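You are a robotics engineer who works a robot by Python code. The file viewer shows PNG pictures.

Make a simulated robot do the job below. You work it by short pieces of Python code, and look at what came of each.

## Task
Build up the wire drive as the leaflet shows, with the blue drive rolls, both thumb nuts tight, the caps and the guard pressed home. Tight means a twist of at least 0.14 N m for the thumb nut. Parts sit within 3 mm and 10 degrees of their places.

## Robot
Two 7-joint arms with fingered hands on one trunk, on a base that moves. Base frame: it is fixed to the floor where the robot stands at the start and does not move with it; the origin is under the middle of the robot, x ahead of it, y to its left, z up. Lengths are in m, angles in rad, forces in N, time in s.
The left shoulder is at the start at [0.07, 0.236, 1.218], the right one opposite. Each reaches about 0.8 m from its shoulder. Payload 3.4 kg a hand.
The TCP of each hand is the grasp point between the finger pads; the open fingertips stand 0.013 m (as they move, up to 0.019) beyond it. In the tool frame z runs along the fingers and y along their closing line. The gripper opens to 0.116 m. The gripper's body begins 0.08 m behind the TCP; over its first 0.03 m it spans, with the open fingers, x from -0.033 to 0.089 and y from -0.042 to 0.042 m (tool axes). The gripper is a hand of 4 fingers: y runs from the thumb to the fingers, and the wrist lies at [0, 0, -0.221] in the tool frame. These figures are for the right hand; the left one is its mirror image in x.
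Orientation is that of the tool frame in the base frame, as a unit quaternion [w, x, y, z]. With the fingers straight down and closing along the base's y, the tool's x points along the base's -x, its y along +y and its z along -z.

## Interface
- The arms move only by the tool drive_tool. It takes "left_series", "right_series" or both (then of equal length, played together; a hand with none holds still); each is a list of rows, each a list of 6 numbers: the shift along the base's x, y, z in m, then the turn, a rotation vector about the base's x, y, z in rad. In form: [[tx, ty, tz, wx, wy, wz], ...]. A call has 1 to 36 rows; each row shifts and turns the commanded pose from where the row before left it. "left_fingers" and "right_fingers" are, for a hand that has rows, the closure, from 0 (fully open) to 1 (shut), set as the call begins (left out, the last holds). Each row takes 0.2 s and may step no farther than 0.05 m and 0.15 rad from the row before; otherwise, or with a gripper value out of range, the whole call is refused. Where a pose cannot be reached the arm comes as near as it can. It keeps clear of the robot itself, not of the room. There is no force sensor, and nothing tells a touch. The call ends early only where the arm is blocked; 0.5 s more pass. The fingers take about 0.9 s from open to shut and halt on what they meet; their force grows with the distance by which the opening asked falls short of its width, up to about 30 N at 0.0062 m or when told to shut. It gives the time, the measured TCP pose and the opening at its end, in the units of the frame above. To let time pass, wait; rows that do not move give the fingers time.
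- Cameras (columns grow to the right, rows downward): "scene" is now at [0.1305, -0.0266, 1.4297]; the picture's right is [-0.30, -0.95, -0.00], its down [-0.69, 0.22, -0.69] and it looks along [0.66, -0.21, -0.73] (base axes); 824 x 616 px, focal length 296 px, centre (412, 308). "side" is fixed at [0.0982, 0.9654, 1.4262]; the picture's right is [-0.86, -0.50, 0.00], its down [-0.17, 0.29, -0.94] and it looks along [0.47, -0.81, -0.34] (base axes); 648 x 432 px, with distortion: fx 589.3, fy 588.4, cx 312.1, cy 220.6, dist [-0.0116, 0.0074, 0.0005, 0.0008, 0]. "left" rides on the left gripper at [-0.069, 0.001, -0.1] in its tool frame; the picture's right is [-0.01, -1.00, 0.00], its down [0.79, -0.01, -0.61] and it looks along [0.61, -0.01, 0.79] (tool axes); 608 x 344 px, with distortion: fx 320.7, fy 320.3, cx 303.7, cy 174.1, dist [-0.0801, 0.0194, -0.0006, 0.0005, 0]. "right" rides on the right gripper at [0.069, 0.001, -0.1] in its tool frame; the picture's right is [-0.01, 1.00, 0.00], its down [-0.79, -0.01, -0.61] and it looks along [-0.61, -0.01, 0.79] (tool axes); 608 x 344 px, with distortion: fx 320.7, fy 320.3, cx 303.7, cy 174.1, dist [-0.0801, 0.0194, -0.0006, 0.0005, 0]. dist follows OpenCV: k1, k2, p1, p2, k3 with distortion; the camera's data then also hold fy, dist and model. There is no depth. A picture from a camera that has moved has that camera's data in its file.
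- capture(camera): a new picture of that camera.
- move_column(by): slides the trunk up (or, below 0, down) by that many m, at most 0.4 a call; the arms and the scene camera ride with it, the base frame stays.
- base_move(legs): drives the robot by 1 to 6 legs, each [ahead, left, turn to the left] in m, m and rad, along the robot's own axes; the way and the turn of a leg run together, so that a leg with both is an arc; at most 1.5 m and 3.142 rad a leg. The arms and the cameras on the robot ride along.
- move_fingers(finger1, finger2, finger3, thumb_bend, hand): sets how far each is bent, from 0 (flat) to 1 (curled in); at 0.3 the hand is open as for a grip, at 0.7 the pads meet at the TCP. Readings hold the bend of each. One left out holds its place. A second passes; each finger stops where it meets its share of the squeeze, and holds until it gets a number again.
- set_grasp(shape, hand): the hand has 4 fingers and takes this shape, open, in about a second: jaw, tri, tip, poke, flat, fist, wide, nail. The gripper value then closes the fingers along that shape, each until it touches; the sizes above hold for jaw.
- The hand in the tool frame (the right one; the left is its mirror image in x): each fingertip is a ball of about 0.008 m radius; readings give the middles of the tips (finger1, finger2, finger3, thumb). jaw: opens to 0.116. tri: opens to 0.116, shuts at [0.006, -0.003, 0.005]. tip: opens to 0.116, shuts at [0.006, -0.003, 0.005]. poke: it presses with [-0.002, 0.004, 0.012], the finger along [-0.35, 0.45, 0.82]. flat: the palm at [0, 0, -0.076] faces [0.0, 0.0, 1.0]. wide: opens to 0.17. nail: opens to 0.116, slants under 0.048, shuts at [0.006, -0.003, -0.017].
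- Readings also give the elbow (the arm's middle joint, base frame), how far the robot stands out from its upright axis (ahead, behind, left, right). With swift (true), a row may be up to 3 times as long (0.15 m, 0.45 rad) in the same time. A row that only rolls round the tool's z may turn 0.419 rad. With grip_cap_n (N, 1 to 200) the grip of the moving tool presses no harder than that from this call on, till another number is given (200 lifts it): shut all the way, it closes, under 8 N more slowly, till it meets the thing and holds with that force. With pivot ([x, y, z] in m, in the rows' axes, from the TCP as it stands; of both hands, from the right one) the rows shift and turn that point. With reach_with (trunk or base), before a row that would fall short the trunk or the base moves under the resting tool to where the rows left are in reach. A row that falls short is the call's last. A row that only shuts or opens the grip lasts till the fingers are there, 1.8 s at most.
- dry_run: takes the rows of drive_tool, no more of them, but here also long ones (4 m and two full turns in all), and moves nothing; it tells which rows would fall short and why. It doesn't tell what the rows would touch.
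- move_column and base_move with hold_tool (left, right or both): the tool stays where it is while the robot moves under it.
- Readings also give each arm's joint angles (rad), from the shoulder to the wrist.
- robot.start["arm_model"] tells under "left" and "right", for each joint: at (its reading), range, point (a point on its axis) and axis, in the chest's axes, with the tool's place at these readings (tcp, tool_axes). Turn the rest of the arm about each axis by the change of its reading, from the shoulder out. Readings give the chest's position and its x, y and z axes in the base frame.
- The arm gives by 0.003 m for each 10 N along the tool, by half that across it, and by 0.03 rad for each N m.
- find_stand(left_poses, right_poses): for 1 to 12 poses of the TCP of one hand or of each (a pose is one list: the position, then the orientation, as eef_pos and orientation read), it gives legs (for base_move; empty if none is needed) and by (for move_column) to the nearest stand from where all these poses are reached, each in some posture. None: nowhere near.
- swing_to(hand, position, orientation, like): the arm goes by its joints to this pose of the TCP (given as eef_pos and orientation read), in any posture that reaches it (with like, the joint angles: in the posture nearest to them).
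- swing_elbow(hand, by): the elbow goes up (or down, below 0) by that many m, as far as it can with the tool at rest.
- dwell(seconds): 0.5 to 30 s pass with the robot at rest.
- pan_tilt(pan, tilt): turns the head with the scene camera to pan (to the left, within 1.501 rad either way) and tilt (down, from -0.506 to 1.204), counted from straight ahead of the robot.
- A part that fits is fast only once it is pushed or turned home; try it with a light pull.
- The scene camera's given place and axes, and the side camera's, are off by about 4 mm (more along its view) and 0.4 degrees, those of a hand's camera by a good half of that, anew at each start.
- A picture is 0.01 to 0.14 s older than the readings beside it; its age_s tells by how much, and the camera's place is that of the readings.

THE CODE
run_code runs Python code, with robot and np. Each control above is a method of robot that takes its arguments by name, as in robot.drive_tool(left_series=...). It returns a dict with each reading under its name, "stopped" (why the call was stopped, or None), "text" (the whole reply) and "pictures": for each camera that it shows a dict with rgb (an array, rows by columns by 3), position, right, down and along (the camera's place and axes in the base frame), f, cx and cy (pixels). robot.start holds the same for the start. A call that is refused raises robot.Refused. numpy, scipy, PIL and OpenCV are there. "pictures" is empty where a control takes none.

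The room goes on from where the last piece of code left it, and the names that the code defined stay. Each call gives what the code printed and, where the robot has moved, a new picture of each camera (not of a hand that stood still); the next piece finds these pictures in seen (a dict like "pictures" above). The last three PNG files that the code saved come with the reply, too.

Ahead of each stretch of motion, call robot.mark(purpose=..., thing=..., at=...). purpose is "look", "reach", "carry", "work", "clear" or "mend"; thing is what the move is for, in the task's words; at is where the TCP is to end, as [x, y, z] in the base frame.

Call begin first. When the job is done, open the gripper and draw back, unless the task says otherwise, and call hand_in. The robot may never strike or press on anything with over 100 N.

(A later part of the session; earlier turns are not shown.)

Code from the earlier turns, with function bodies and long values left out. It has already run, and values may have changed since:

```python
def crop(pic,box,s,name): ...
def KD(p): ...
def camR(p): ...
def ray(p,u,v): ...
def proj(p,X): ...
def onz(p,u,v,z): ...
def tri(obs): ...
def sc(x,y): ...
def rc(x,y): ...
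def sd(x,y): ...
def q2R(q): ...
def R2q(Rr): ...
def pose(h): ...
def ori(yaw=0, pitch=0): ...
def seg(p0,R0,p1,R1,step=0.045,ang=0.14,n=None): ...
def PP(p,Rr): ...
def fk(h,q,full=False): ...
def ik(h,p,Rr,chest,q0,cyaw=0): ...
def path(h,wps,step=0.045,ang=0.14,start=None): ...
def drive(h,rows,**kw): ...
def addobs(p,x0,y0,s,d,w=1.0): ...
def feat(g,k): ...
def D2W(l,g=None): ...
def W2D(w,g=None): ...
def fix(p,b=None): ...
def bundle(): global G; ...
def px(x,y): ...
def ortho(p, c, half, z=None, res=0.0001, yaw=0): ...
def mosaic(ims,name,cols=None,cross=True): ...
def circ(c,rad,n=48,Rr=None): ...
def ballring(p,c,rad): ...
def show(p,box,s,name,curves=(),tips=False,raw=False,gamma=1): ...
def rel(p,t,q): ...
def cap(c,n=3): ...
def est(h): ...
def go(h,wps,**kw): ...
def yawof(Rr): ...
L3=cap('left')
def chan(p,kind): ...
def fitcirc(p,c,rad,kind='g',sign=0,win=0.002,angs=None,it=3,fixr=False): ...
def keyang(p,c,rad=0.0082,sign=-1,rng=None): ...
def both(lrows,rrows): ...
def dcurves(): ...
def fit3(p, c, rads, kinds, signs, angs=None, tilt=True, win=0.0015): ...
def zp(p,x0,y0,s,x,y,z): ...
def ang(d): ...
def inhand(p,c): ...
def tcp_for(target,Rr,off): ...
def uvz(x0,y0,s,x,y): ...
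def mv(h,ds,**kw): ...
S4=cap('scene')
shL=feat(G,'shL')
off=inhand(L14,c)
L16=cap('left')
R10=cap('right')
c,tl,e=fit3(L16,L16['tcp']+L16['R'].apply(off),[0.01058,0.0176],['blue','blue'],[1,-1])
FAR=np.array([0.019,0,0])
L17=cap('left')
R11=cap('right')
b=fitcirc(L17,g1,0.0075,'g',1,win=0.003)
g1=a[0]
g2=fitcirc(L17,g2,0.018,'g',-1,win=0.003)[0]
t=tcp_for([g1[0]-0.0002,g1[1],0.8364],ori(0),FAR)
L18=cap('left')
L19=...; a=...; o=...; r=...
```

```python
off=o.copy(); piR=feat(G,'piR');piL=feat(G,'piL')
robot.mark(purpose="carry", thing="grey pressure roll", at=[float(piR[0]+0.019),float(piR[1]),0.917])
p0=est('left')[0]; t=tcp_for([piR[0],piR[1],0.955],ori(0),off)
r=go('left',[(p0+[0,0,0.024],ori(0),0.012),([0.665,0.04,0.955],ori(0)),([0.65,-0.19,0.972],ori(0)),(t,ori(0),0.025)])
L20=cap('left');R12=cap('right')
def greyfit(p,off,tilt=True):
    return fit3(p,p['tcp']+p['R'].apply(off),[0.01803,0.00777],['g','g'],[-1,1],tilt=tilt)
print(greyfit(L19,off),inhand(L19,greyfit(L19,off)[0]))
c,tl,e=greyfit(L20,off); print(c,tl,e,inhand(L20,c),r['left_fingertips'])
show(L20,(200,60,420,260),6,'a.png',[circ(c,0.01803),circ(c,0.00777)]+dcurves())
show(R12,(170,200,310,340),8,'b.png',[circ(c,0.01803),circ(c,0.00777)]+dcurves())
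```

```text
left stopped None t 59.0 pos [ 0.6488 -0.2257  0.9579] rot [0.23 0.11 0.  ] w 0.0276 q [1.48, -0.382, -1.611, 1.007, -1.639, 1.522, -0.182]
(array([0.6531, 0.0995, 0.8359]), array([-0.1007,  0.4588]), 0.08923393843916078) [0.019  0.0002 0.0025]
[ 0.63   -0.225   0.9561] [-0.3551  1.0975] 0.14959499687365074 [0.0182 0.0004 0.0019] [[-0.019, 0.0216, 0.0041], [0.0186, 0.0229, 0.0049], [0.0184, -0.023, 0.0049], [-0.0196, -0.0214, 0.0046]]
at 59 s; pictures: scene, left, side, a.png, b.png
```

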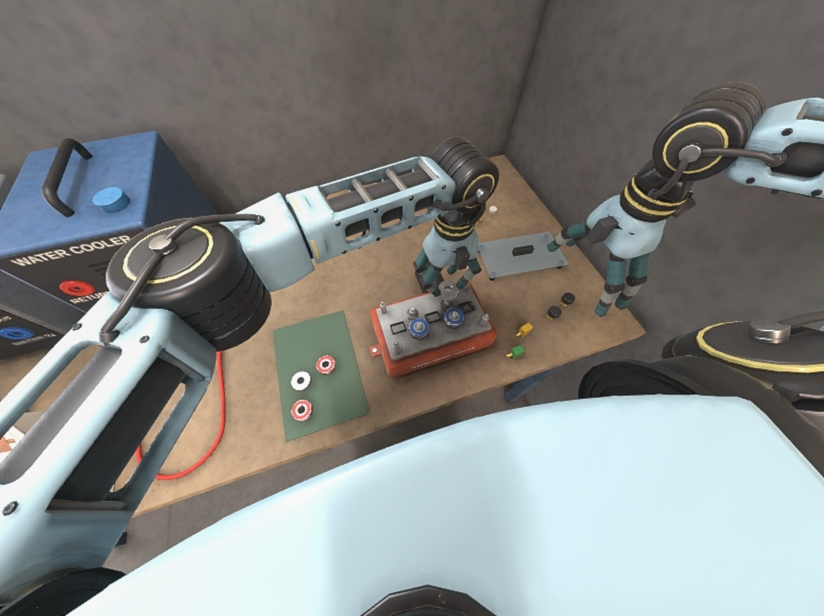

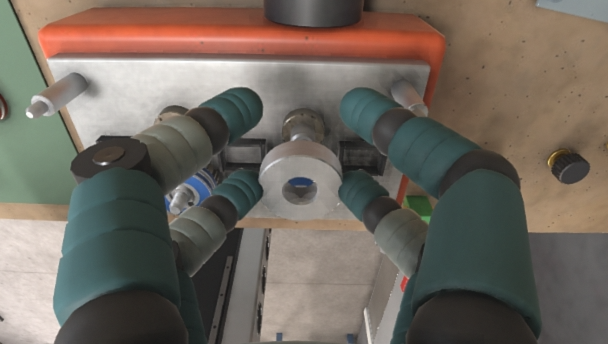

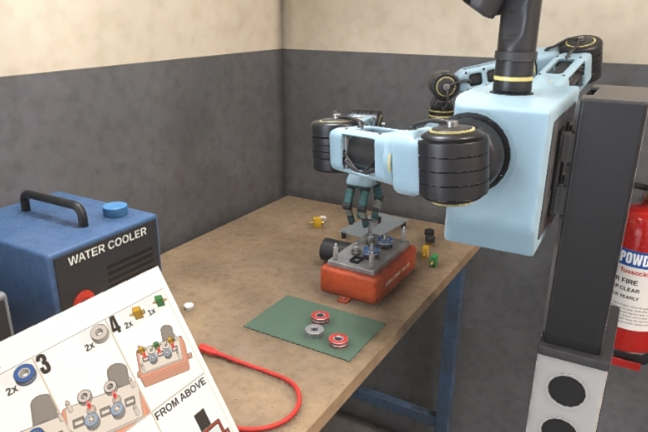

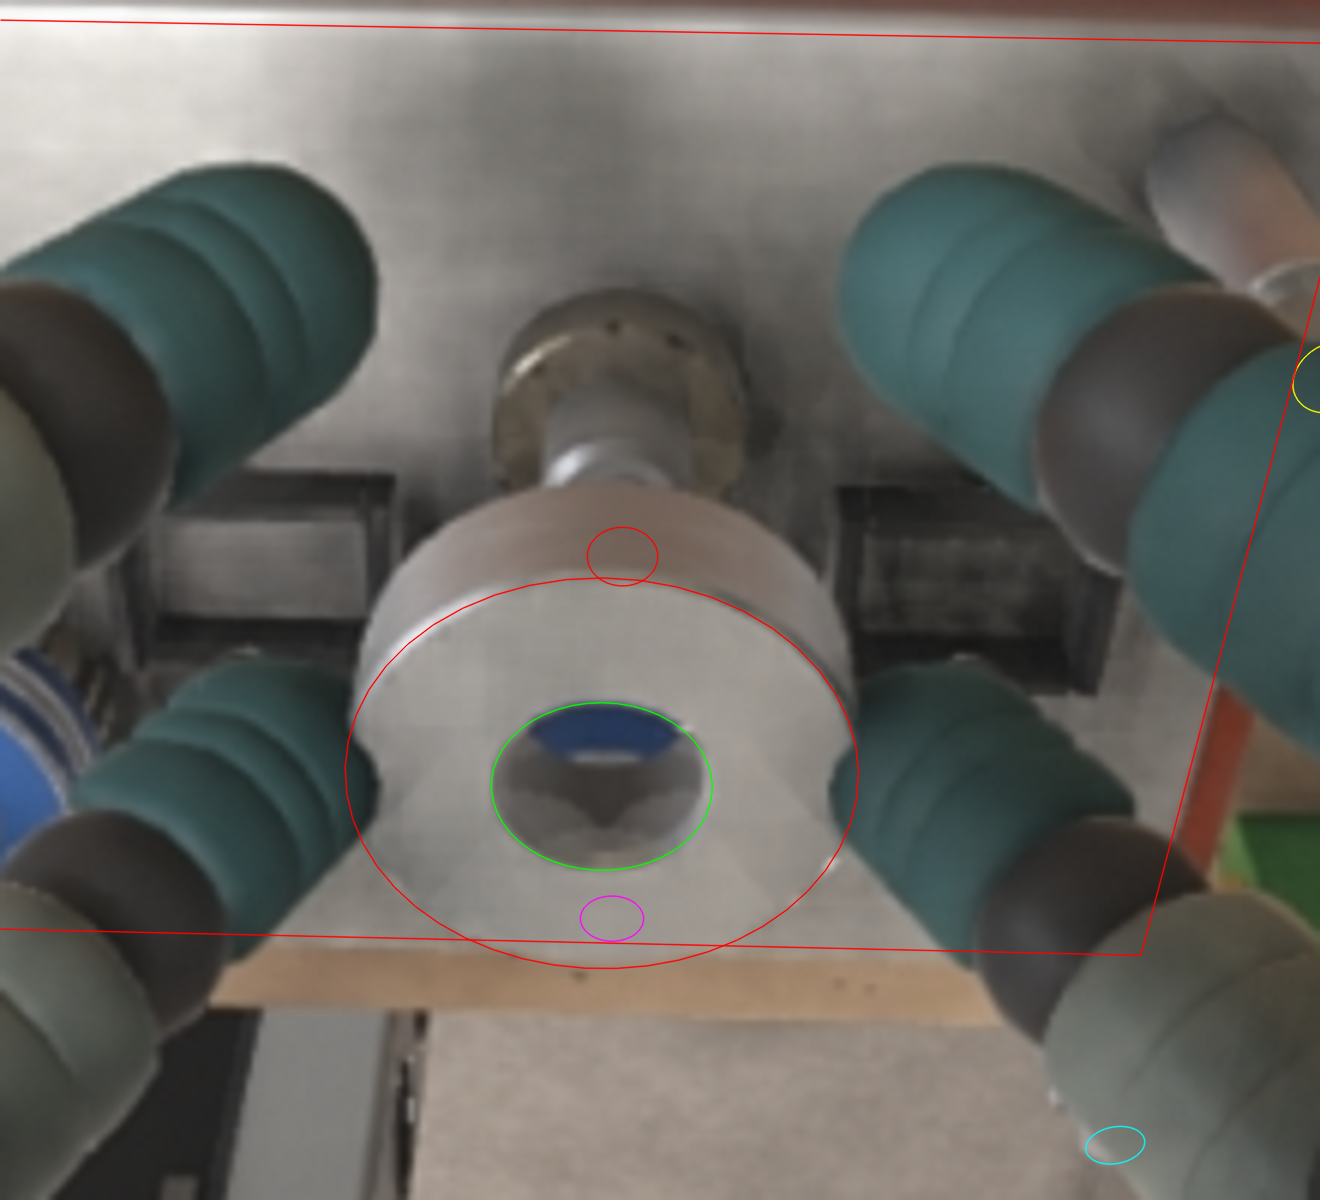

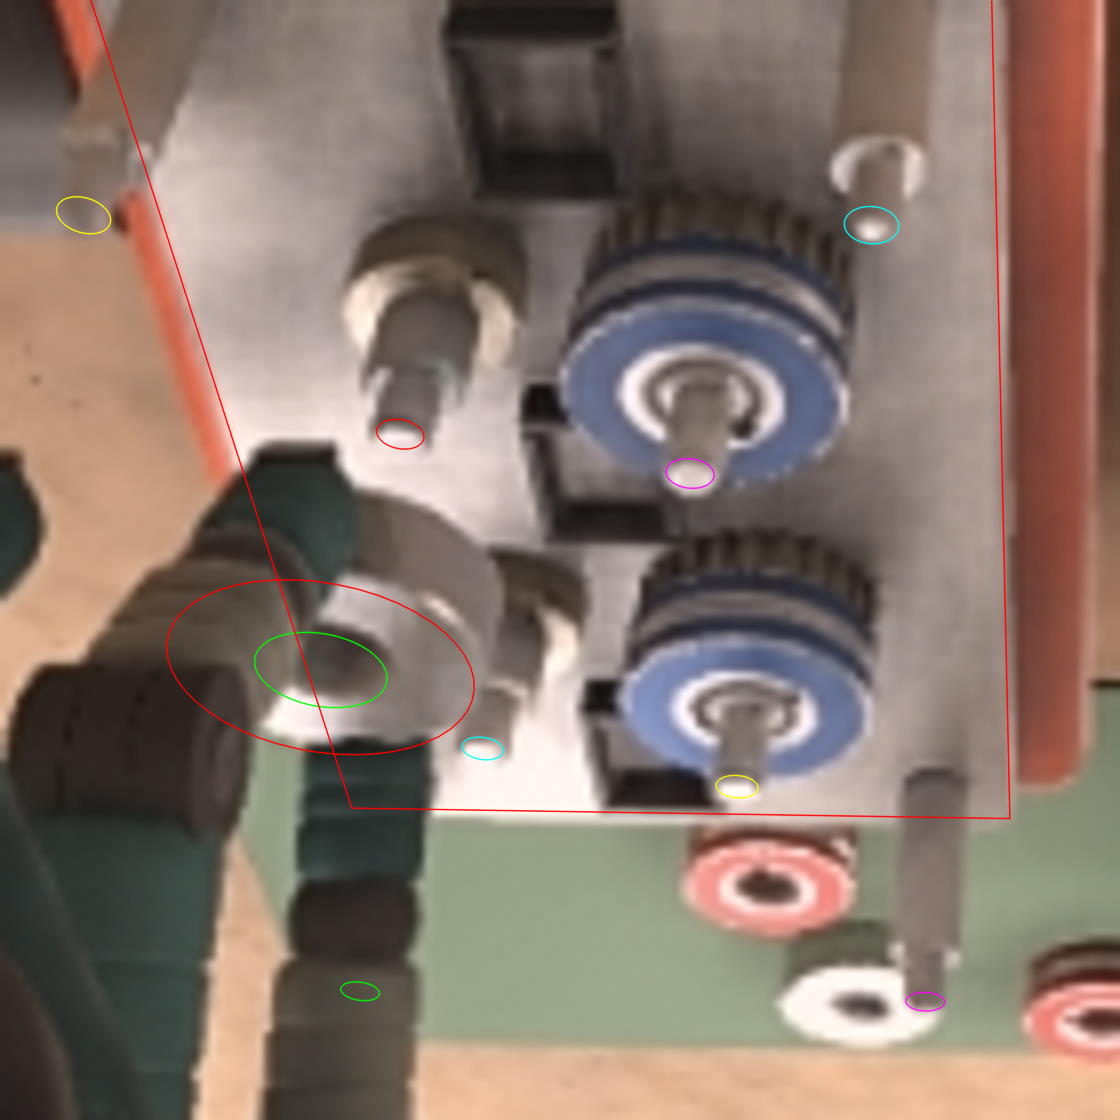

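```python
off=np.array([0.0193,0.0003,0.0028])
r=mv('left',[[-0.0018,-0.0015,-0.008],[0,0,-0.009],[0,0,-0.006],[0,0,-0.0045]])
L21=cap('left');R13=cap('right')
c=L21['tcp']+L21['R'].apply(off); print(c,greyfit(L21,off))
show(L21,(250,140,350,230),12,'a.png',[circ(c,0.00777),circ([c[0],c[1],piR[2]],0.003)])
show(R13,(180,200,280,300),11,'b.png',[circ(c,0.01803),circ(c,0.00777)]+dcurves())
```

```text
left stopped None t 61.5 pos [ 0.6464 -0.228   0.9294] rot [0.11 0.   0.  ] w 0.0275 q [1.398, -0.4, -1.621, 0.974, -1.714, 1.494, -0.192]
[ 0.6267 -0.228   0.927 ] (array([ 0.6279, -0.2279,  0.928 ]), array([-0.8681,  0.778 ]), 0.12856558218799982)
at 61 s; pictures: scene, left, side, a.png, b.png
```

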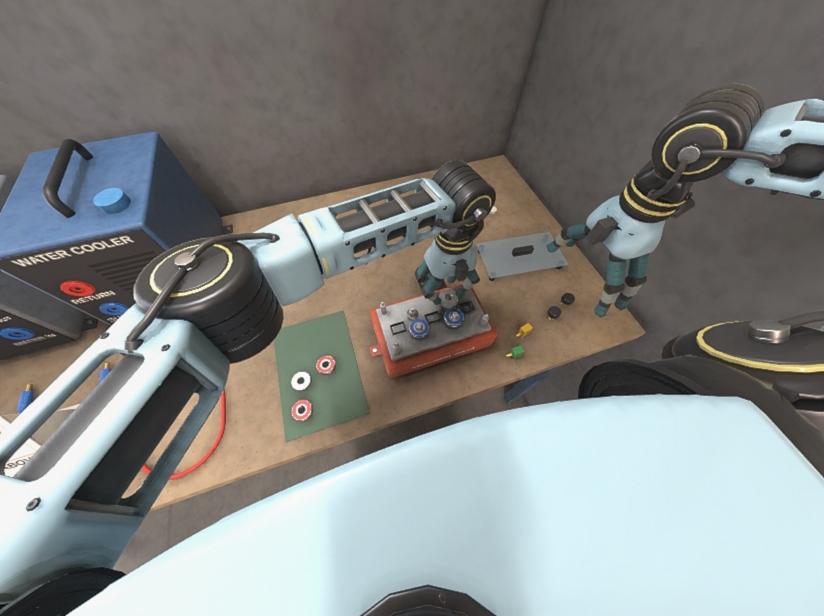

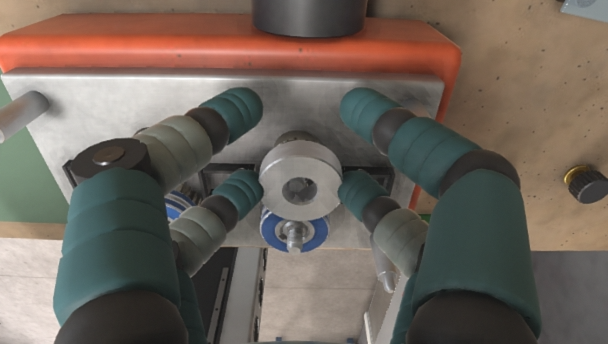

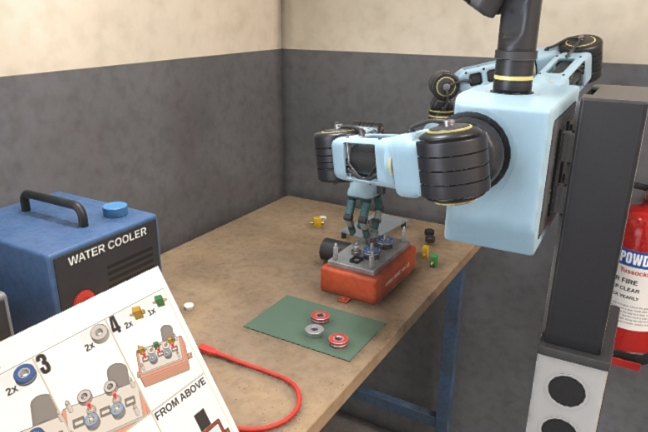

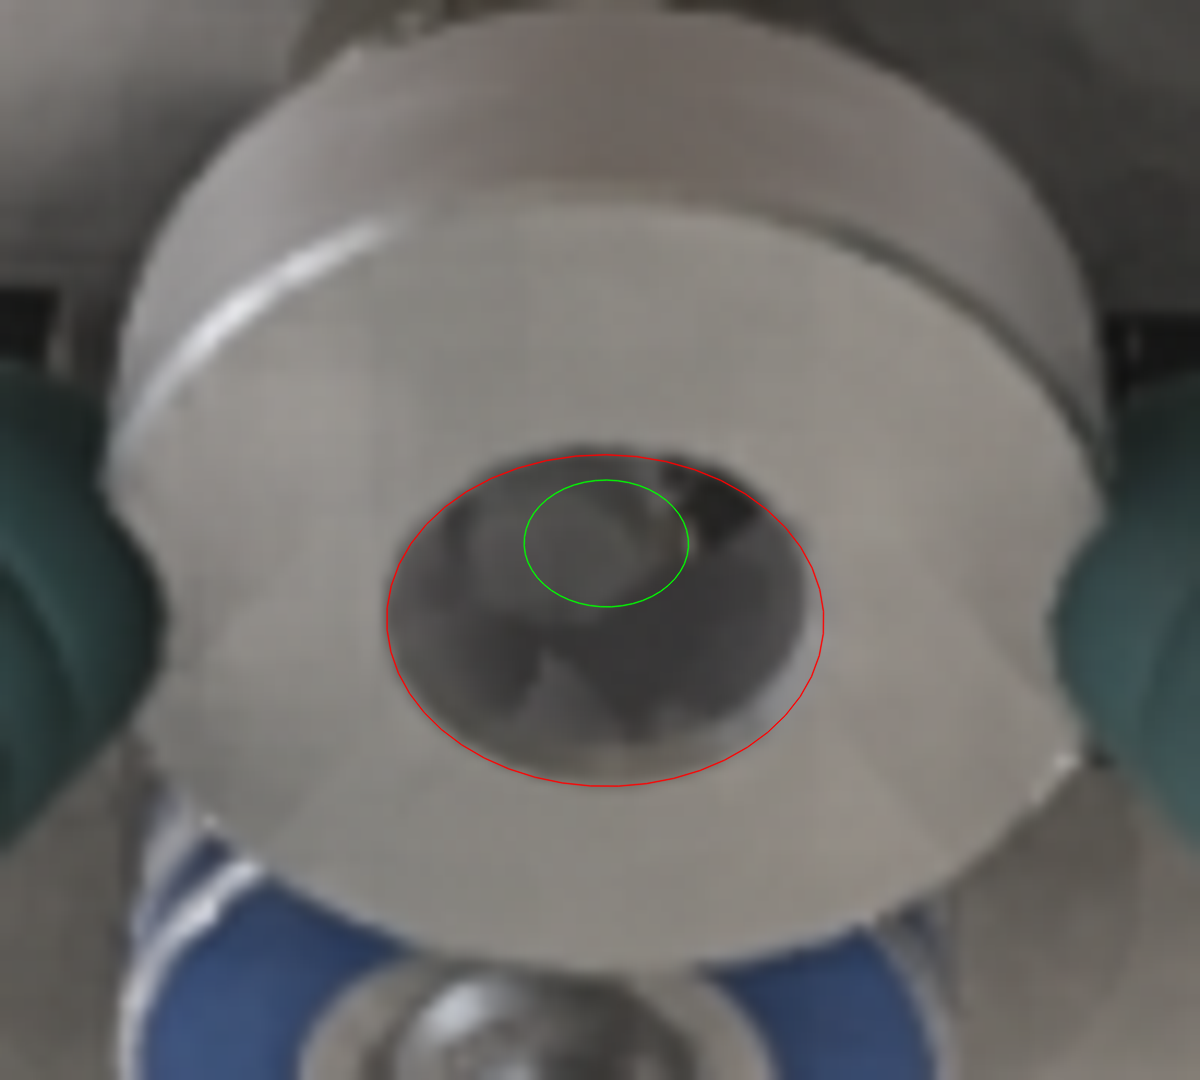

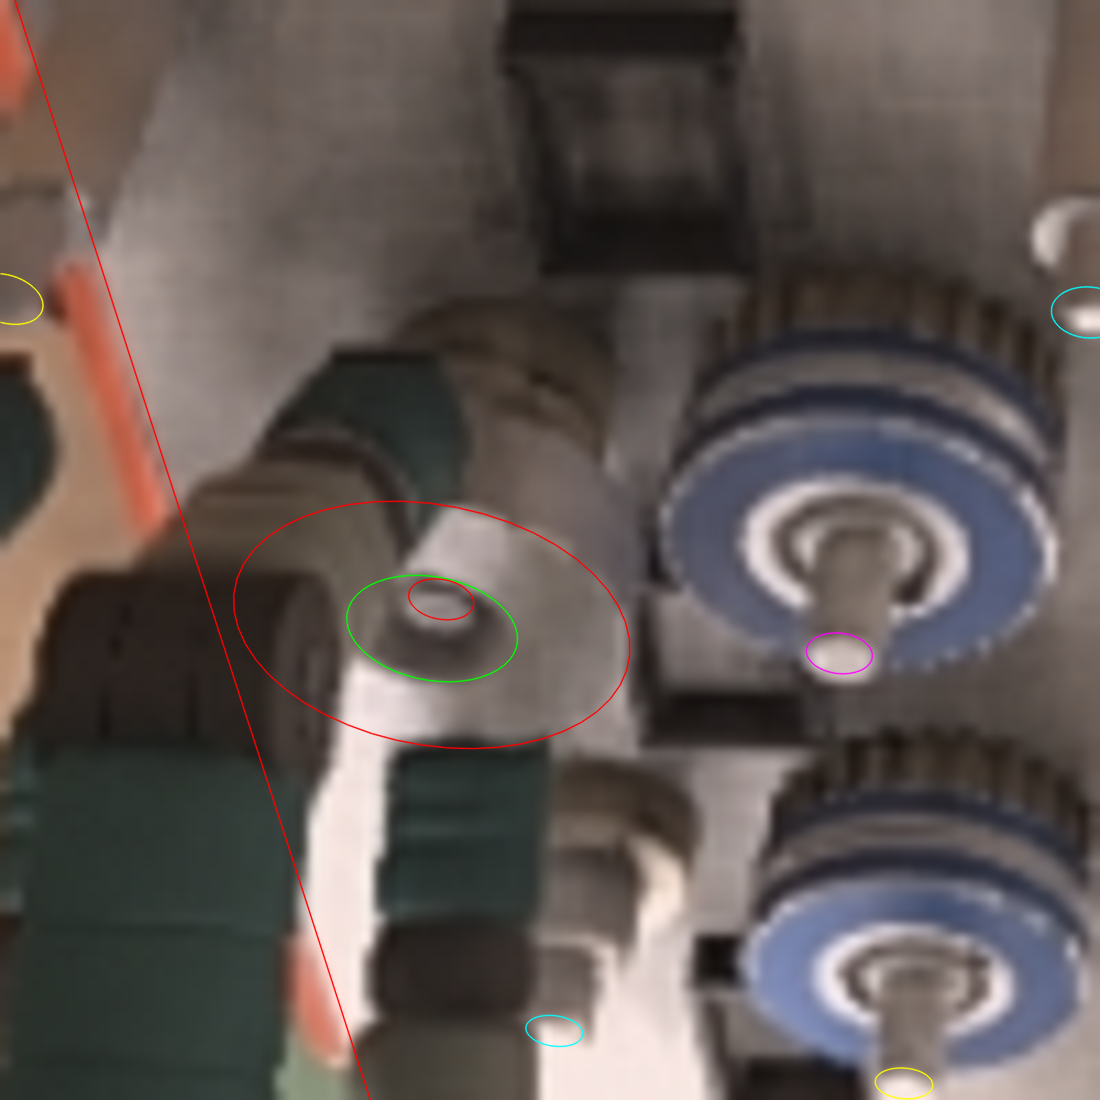

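```python
r=mv('left',[[-0.0002,0.0017,0],[0,0,-0.002],[0,0,-0.002],[0,0,-0.0025],[0,0,-0.0025],[0,0,-0.002],[0,0,-0.002]])
L22=cap('left');R14=cap('right')
c=L22['tcp']+L22['R'].apply(off); print(c,greyfit(L22,off))
show(L22,(250,140,350,230),12,'a.png',[circ(c,0.00777),circ([c[0],c[1],piR[2]],0.003)])
show(R14,(180,190,280,290),11,'b.png',[circ(c,0.01803),circ(c,0.00777)]+dcurves())
```

```text
left stopped None t 63.5 pos [ 0.6445 -0.2269  0.9181] rot [0.11 0.11 0.  ] w 0.0275 q [1.375, -0.398, -1.642, 0.967, -1.723, 1.473, -0.197]
[ 0.6255 -0.2263  0.9155] (array([ 0.6288, -0.2261,  0.9193]), array([-1.7133,  1.2173]), 0.14496302025043167)
at 64 s; pictures: scene, left, side, a.png, b.png
```

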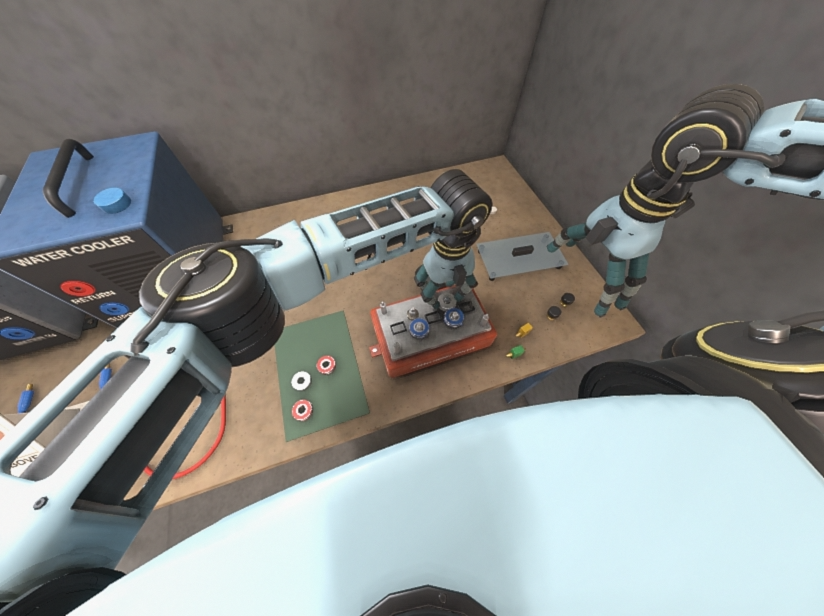

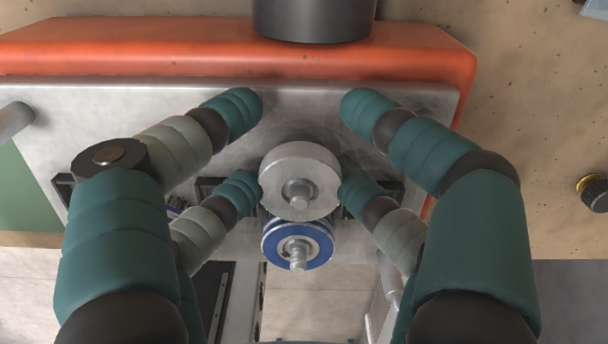

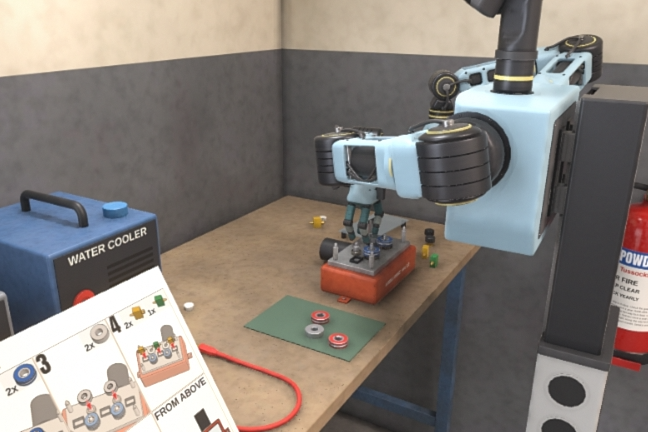

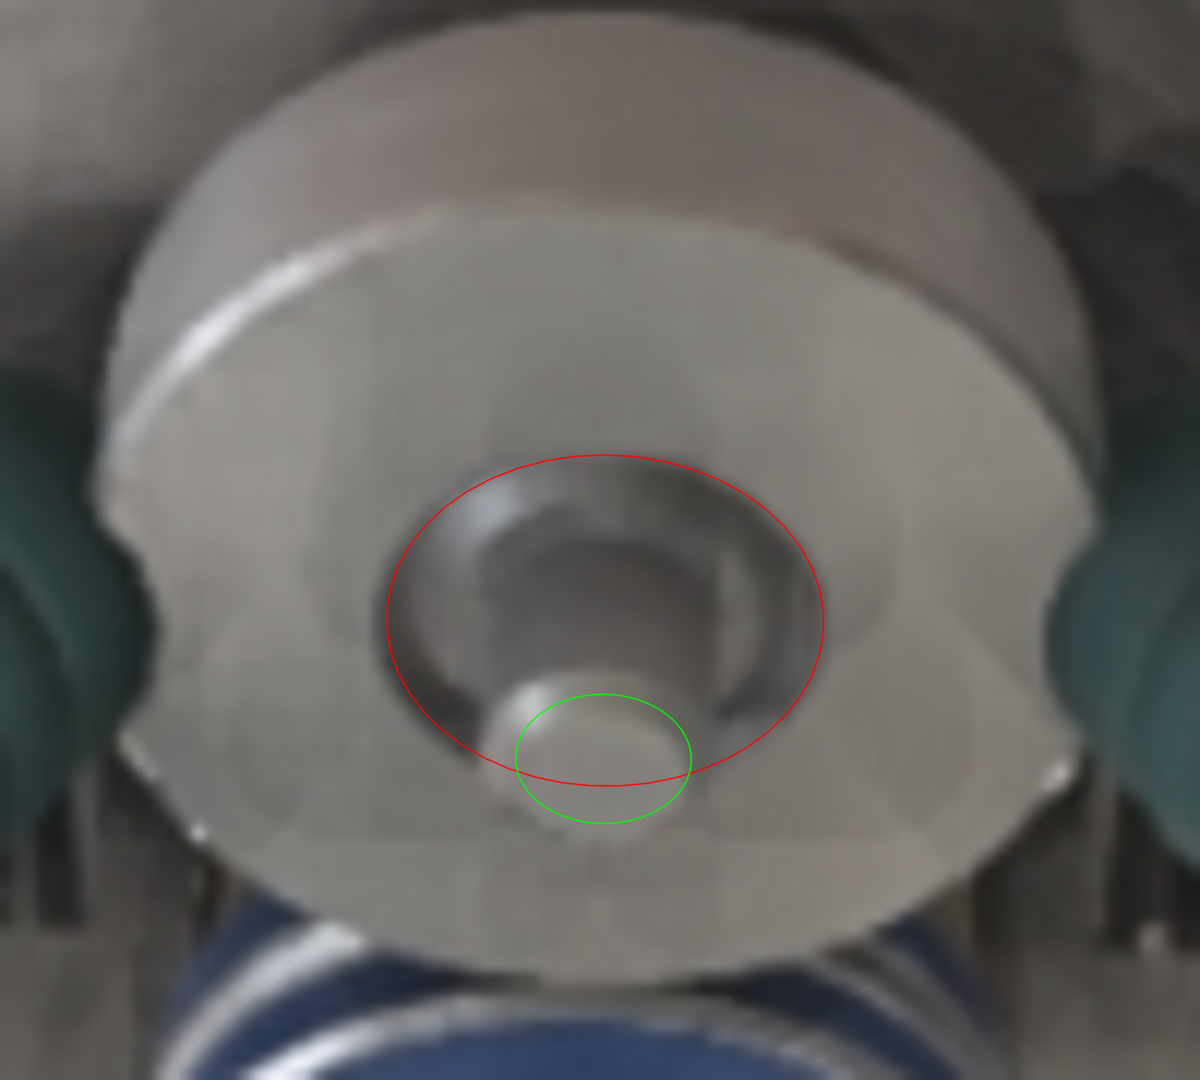

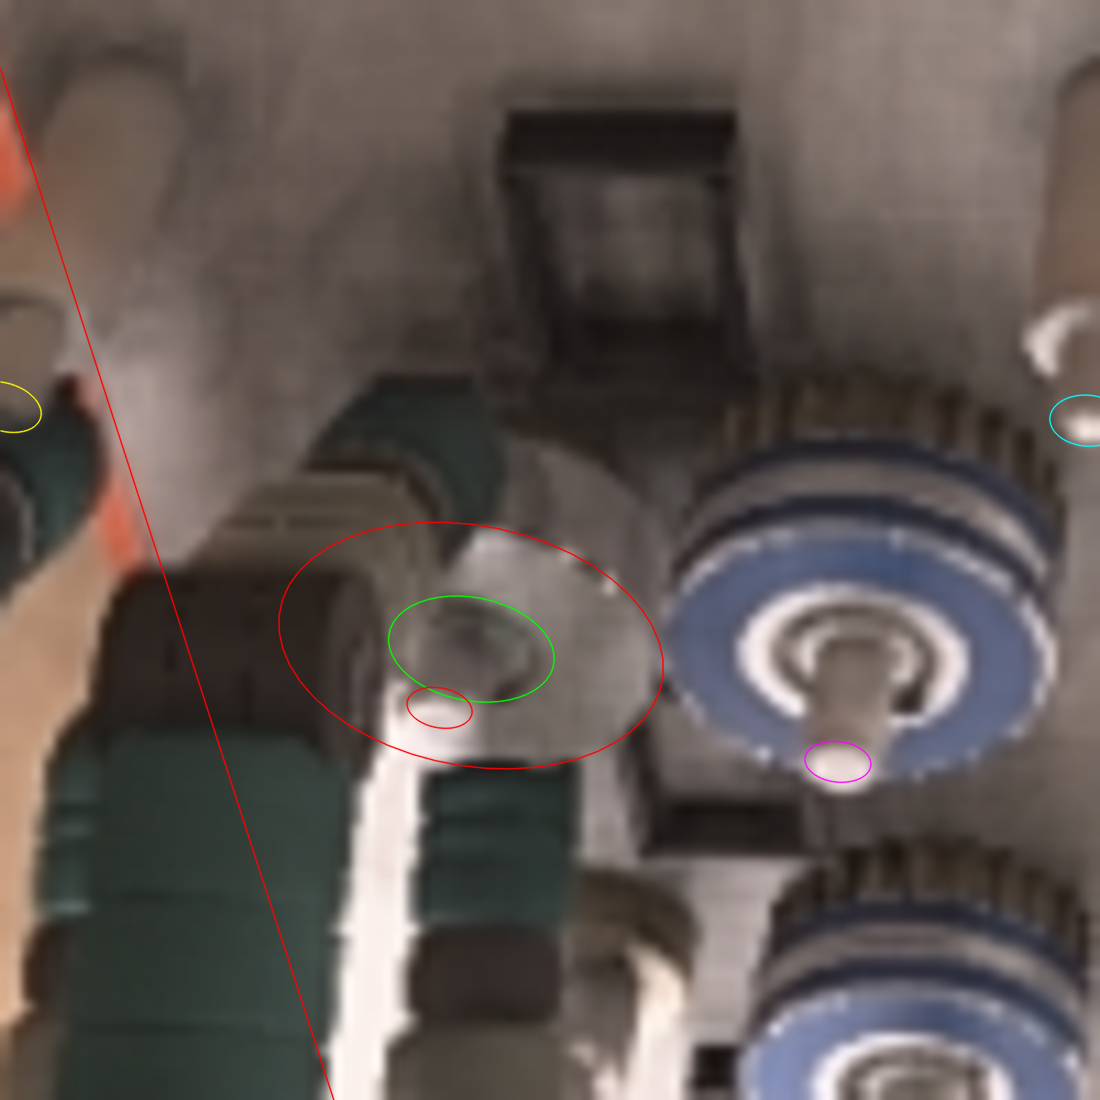

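```python
robot.mark(purpose="clear", thing="grey pressure roll", at=[0.645,-0.227,0.955])
r=mv('left',[[0,0,0.0003],[0,0,0.0003],[0,0,0.0],[0,0,0.002],[0,0,0.012],[0,0,0.025]],left_fingers=0.62)
t=tcp_for([g2[0],g2[1],0.874],ori(0),FAR)
robot.mark(purpose="reach", thing="grey pressure roll", at=[float(t[0]),float(t[1]),0.8362])
r=go('left',[([0.625,-0.03,0.965],ori(0)),([t[0],t[1]-0.015,0.915],ori(0)),(t,ori(0),0.025)])
L23=cap('left');R15=cap('right')
a=fitcirc(L23,g2,0.018,'g',-1,win=0.003);print(a,inhand(L23,a[0])); g2=a[0]
t=tcp_for([g2[0]-0.0002,g2[1],0.8358],ori(0),FAR)
r=go('left',[([t[0],t[1],0.854],ori(0),0.022),(t,ori(0),0.01)])
L24=cap('left'); a=fitcirc(L24,g2,0.018,'g',-1); o=inhand(L24,a[0]); print(a,o)
if abs(o[0]-0.019)<0.0015 and abs(o[1])<0.003 and -0.001<o[2]<0.0028:
    r=mv('left',[[0,0,0]]*3,left_fingers=0.76,grip_cap_n=10)
    print(r['left_fingertips'])
    L25=cap('left'); a=fitcirc(L25,g2,0.018,'g',-1); o=inhand(L25,a[0]); print(a,o)
    show(L25,(150,60,460,290),4,'a.png',[circ(a[0],a[1])],tips=True)
show(R15,(180,190,320,330),8,'b.png')
```

```text
left stopped None t 65.8 pos [ 0.6449 -0.2259  0.9558] rot [ 0.   -0.11 -0.11] w 0.0418 q [1.449, -0.374, -1.585, 1.028, -1.686, 1.538, -0.169]
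left stopped None t 69.0 pos [0.6157 0.0928 0.8743] rot [ 0.11  0.   -0.11] w 0.0433 q [1.304, 0.808, -1.71, 2.11, -1.908, 1.386, -0.229]
(array([0.5948, 0.0939, 0.8355]), np.float64(0.018160614510528503), 0.08775404492479023, 72) [0.0207 0.0011 0.0389]
left stopped None t 70.1 pos [0.6138 0.0932 0.8371] rot [ 0.   -0.11  0.  ] w 0.0434 q [1.236, 0.785, -1.754, 2.053, -1.99, 1.318, -0.23]
(array([0.5962, 0.0935, 0.8355]), np.float64(0.017956274307648096), 0.0553991200413495, 72) [0.0173 0.0009 0.0009]
at 70 s; pictures: scene, left, side, b.png
```

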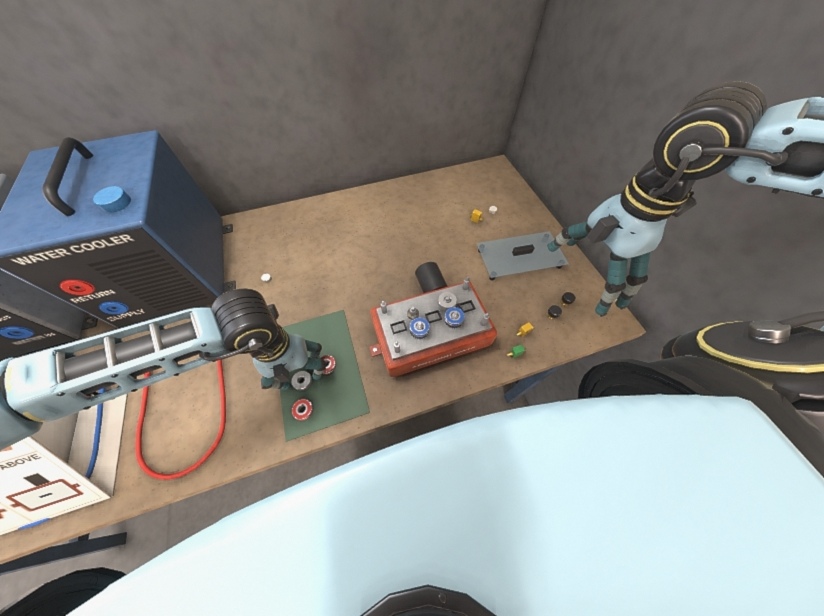

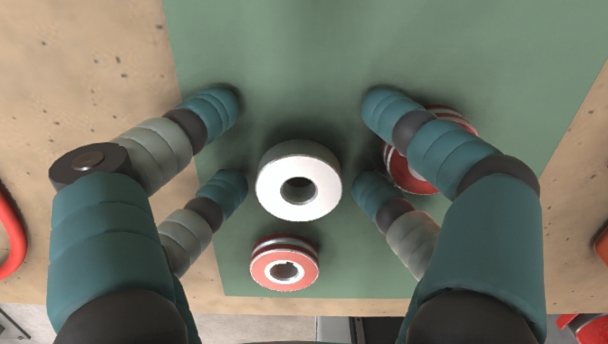

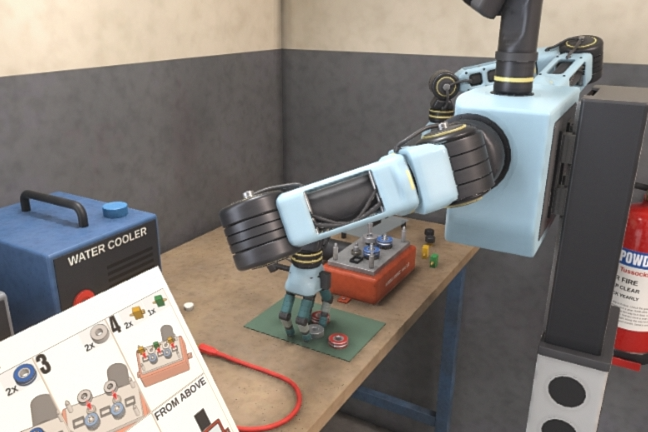

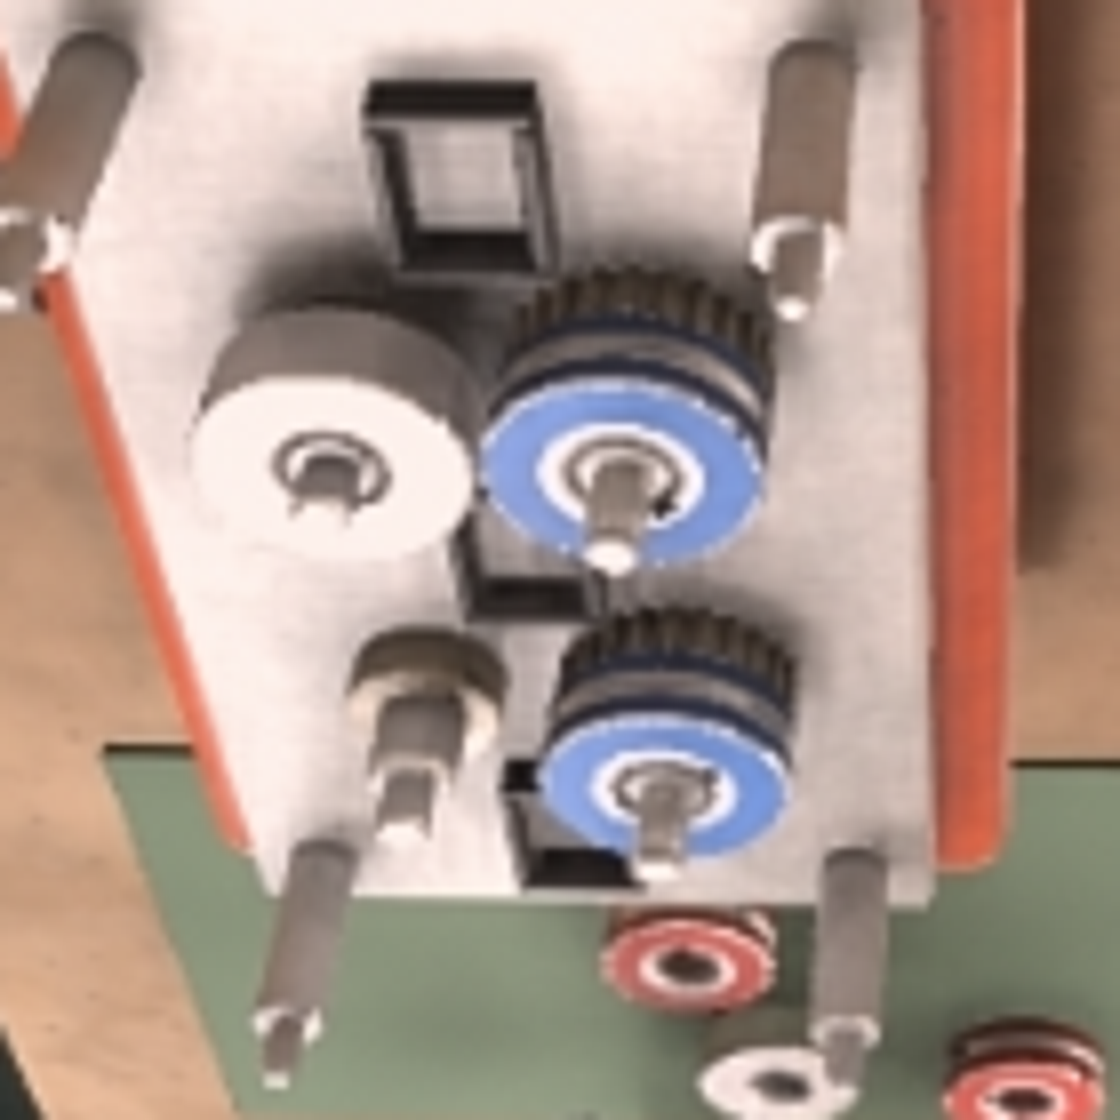

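```python
r=mv('left',[[0.0013,0.0005,0],[0,0,0],[0,0,0]],left_fingers=0.76,grip_cap_n=10)
print(r['left_fingertips'])
L25=cap('left'); c,tl,e=greyfit(L25,[0.019,0,0.0015],False); off=inhand(L25,c); print(c,off,inhand(L25,fitcirc(L25,g2,0.018,'g',-1)[0]))
if abs(r['left_fingertips'][1][1]-r['left_fingertips'][2][1])>0.0445:
    robot.mark(purpose="carry", thing="grey pressure roll", at=[float(piL[0]+0.019),float(piL[1]),0.916])
    p0=est('left')[0]; t=tcp_for([piL[0],piL[1],0.95],ori(0),off)
    r=go('left',[(p0+[0,0,0.024],ori(0),0.012),([0.625,0.04,0.955],ori(0)),([0.645,-0.125,0.968],ori(0)),(t,ori(0),0.025)])
    L26=cap('left');R16=cap('right')
    c=L26['tcp']+L26['R'].apply(off); print(c,piL,greyfit(L26,off))
    show(L26,(200,60,420,260),6,'a.png',[circ(c,0.01803),circ(c,0.00777),circ([piL[0],piL[1],G['z']+0.008],0.012)]+dcurves())
    show(R16,(170,220,310,344),8,'b.png',[circ(c,0.01803),circ(c,0.00777)]+dcurves())
```

```text
left stopped None t 71.4 pos [0.6132 0.0923 0.837 ] rot [ 0.11  0.   -0.11] w 0.032 q [1.237, 0.784, -1.752, 2.047, -1.984, 1.319, -0.236]
[[-0.0194, 0.0208, 0.0042], [0.0194, 0.0266, 0.0042], [0.0187, -0.0237, 0.004], [-0.0194, -0.0237, 0.0046]]
[0.5951 0.0938 0.8357] [0.0185 0.0015 0.0017] [0.0187 0.0015 0.0019]
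left stopped None t 75.1 pos [ 0.649  -0.1538  0.9484] rot [ 0.11 -0.11 -0.11] w 0.0281 q [1.429, -0.079, -1.58, 1.396, -1.714, 1.548, -0.098]
[ 0.6301 -0.1513  0.9466] [ 0.6282 -0.1539  0.9224] (array([ 0.6306, -0.1525,  0.9465]), array([-0.5156, -0.1517]), 0.1308660446380566)
at 75 s; pictures: scene, left, side, a.png, b.png
```

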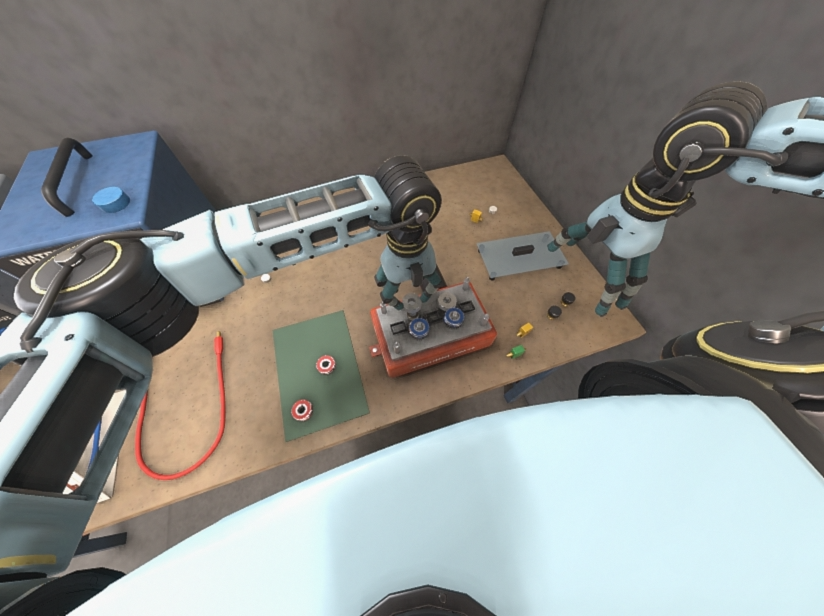

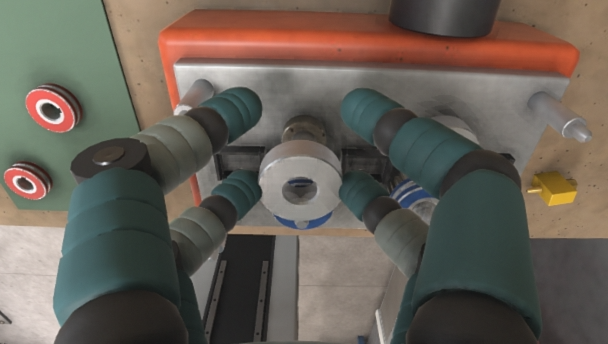

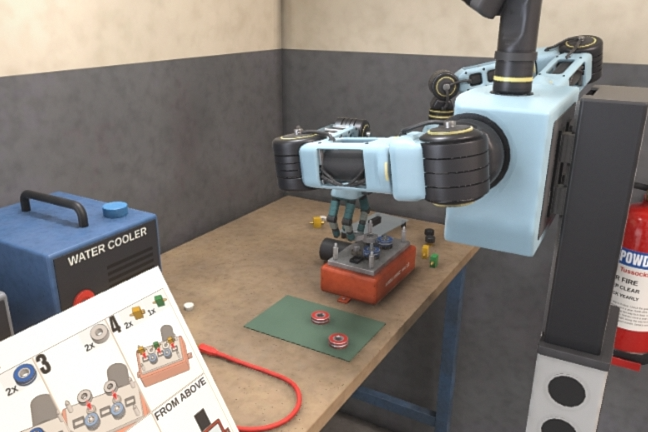

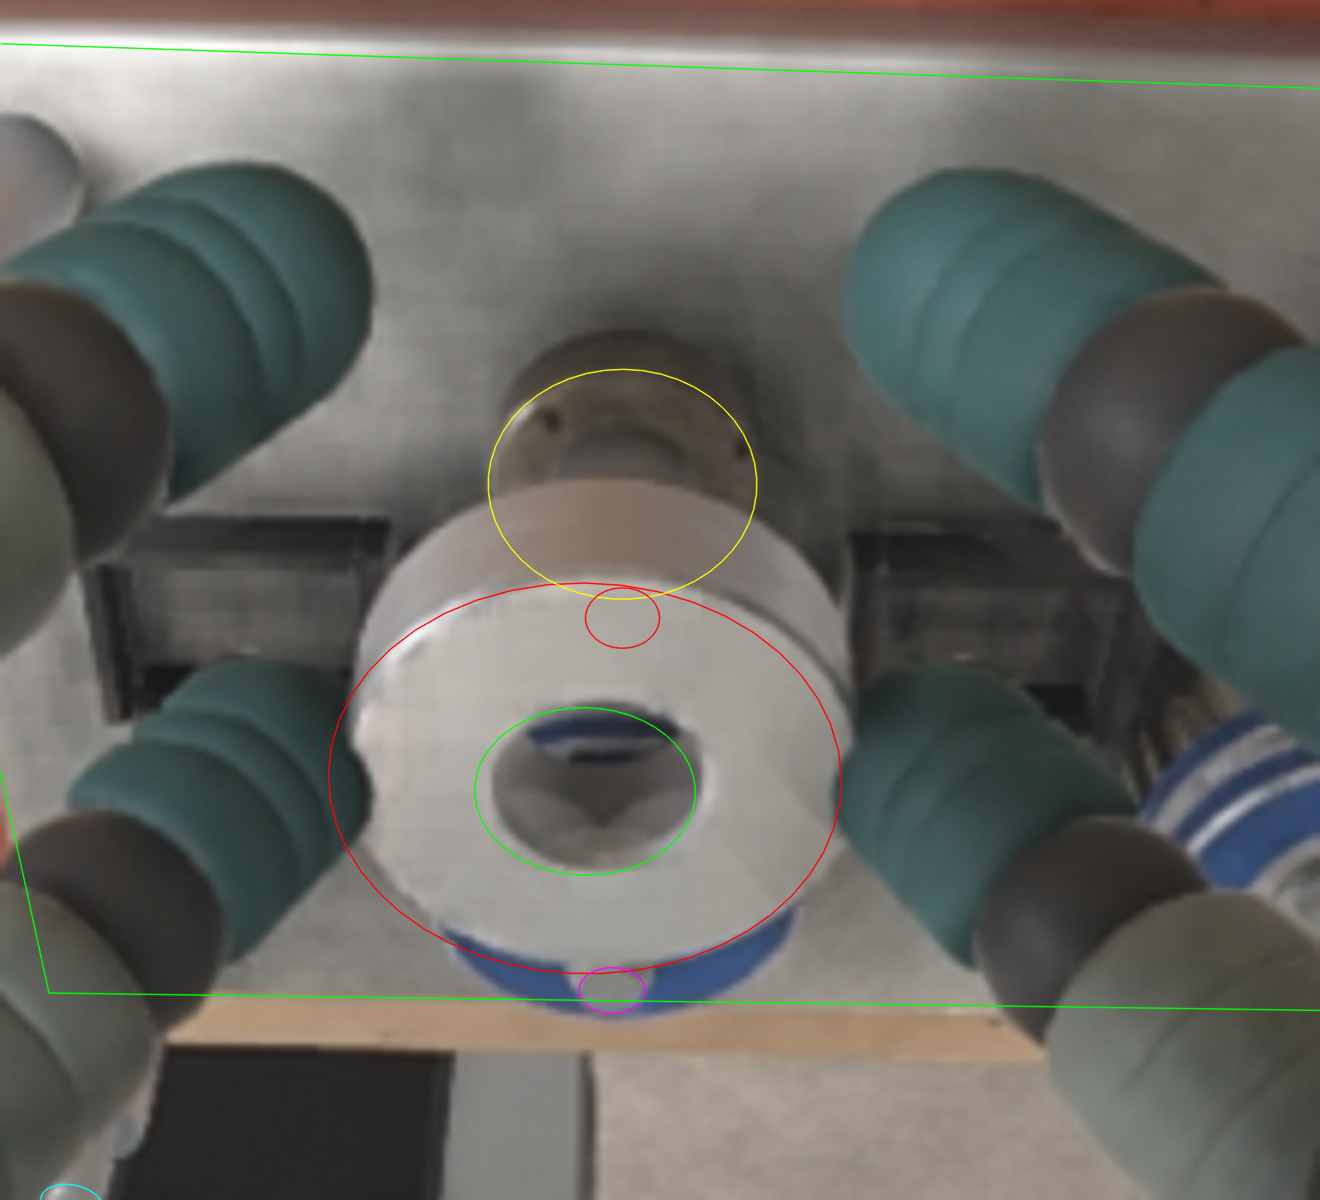

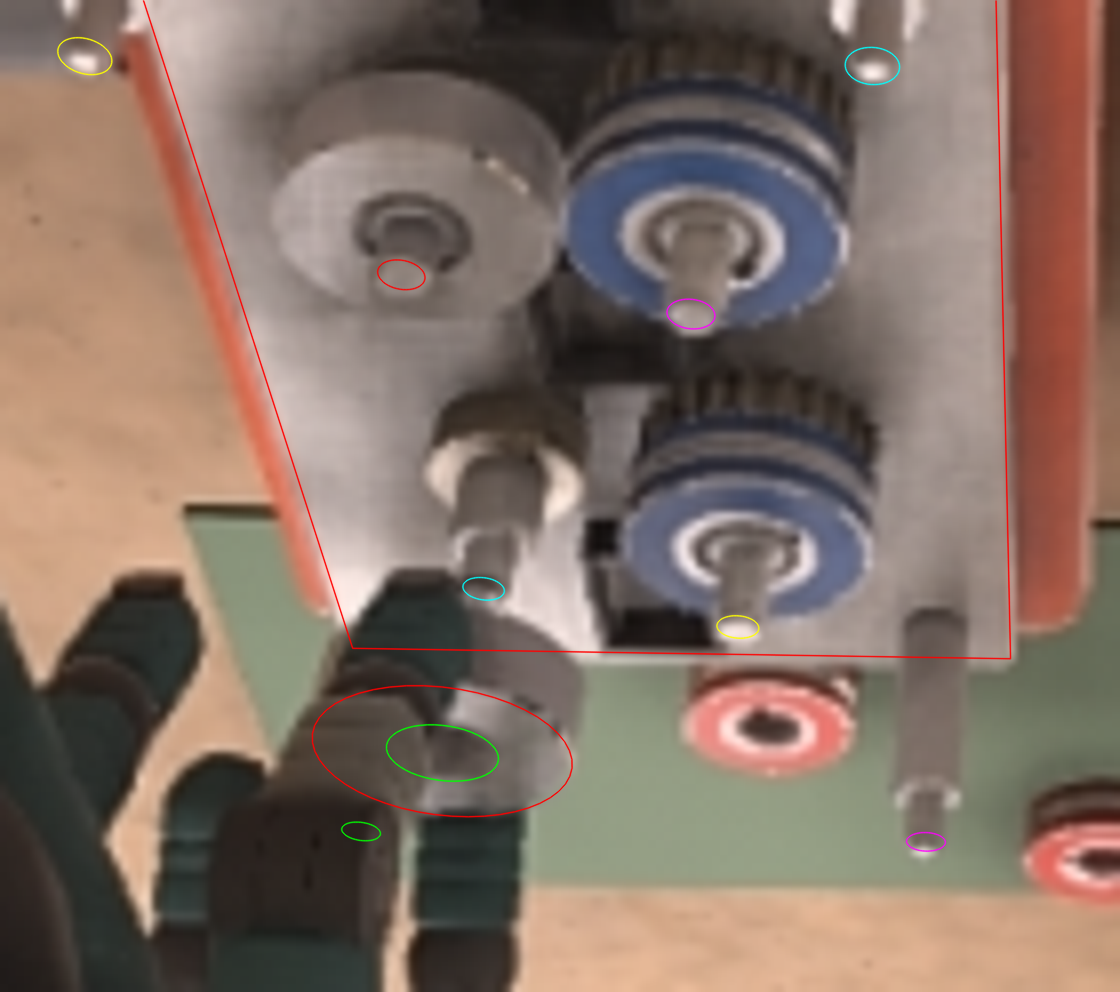

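```python
off=np.array([0.0187,0.0003,0.0022])
r=mv('left',[[-0.0016,-0.0011,-0.006],[0,0,-0.008],[0,0,-0.0047]])
L27=cap('left');R17=cap('right')
c=L27['tcp']+L27['R'].apply(off); print(c,piL)
show(L27,(250,140,350,230),12,'a.png',[circ(c,0.00777),circ([c[0],c[1],piL[2]],0.003)],gamma=0.7)
show(R17,(190,240,290,340),11,'b.png',[circ(c,0.01803),circ(c,0.00777)]+dcurves())
```

```text
left stopped None t 76.3 pos [ 0.6472 -0.1541  0.93  ] rot [ 0.11  0.   -0.11] w 0.028 q [1.4, -0.082, -1.609, 1.384, -1.737, 1.515, -0.099]
[ 0.6282 -0.1531  0.9278] [ 0.6282 -0.1539  0.9224]
at 76 s; pictures: scene, left, side, a.png, b.png
```

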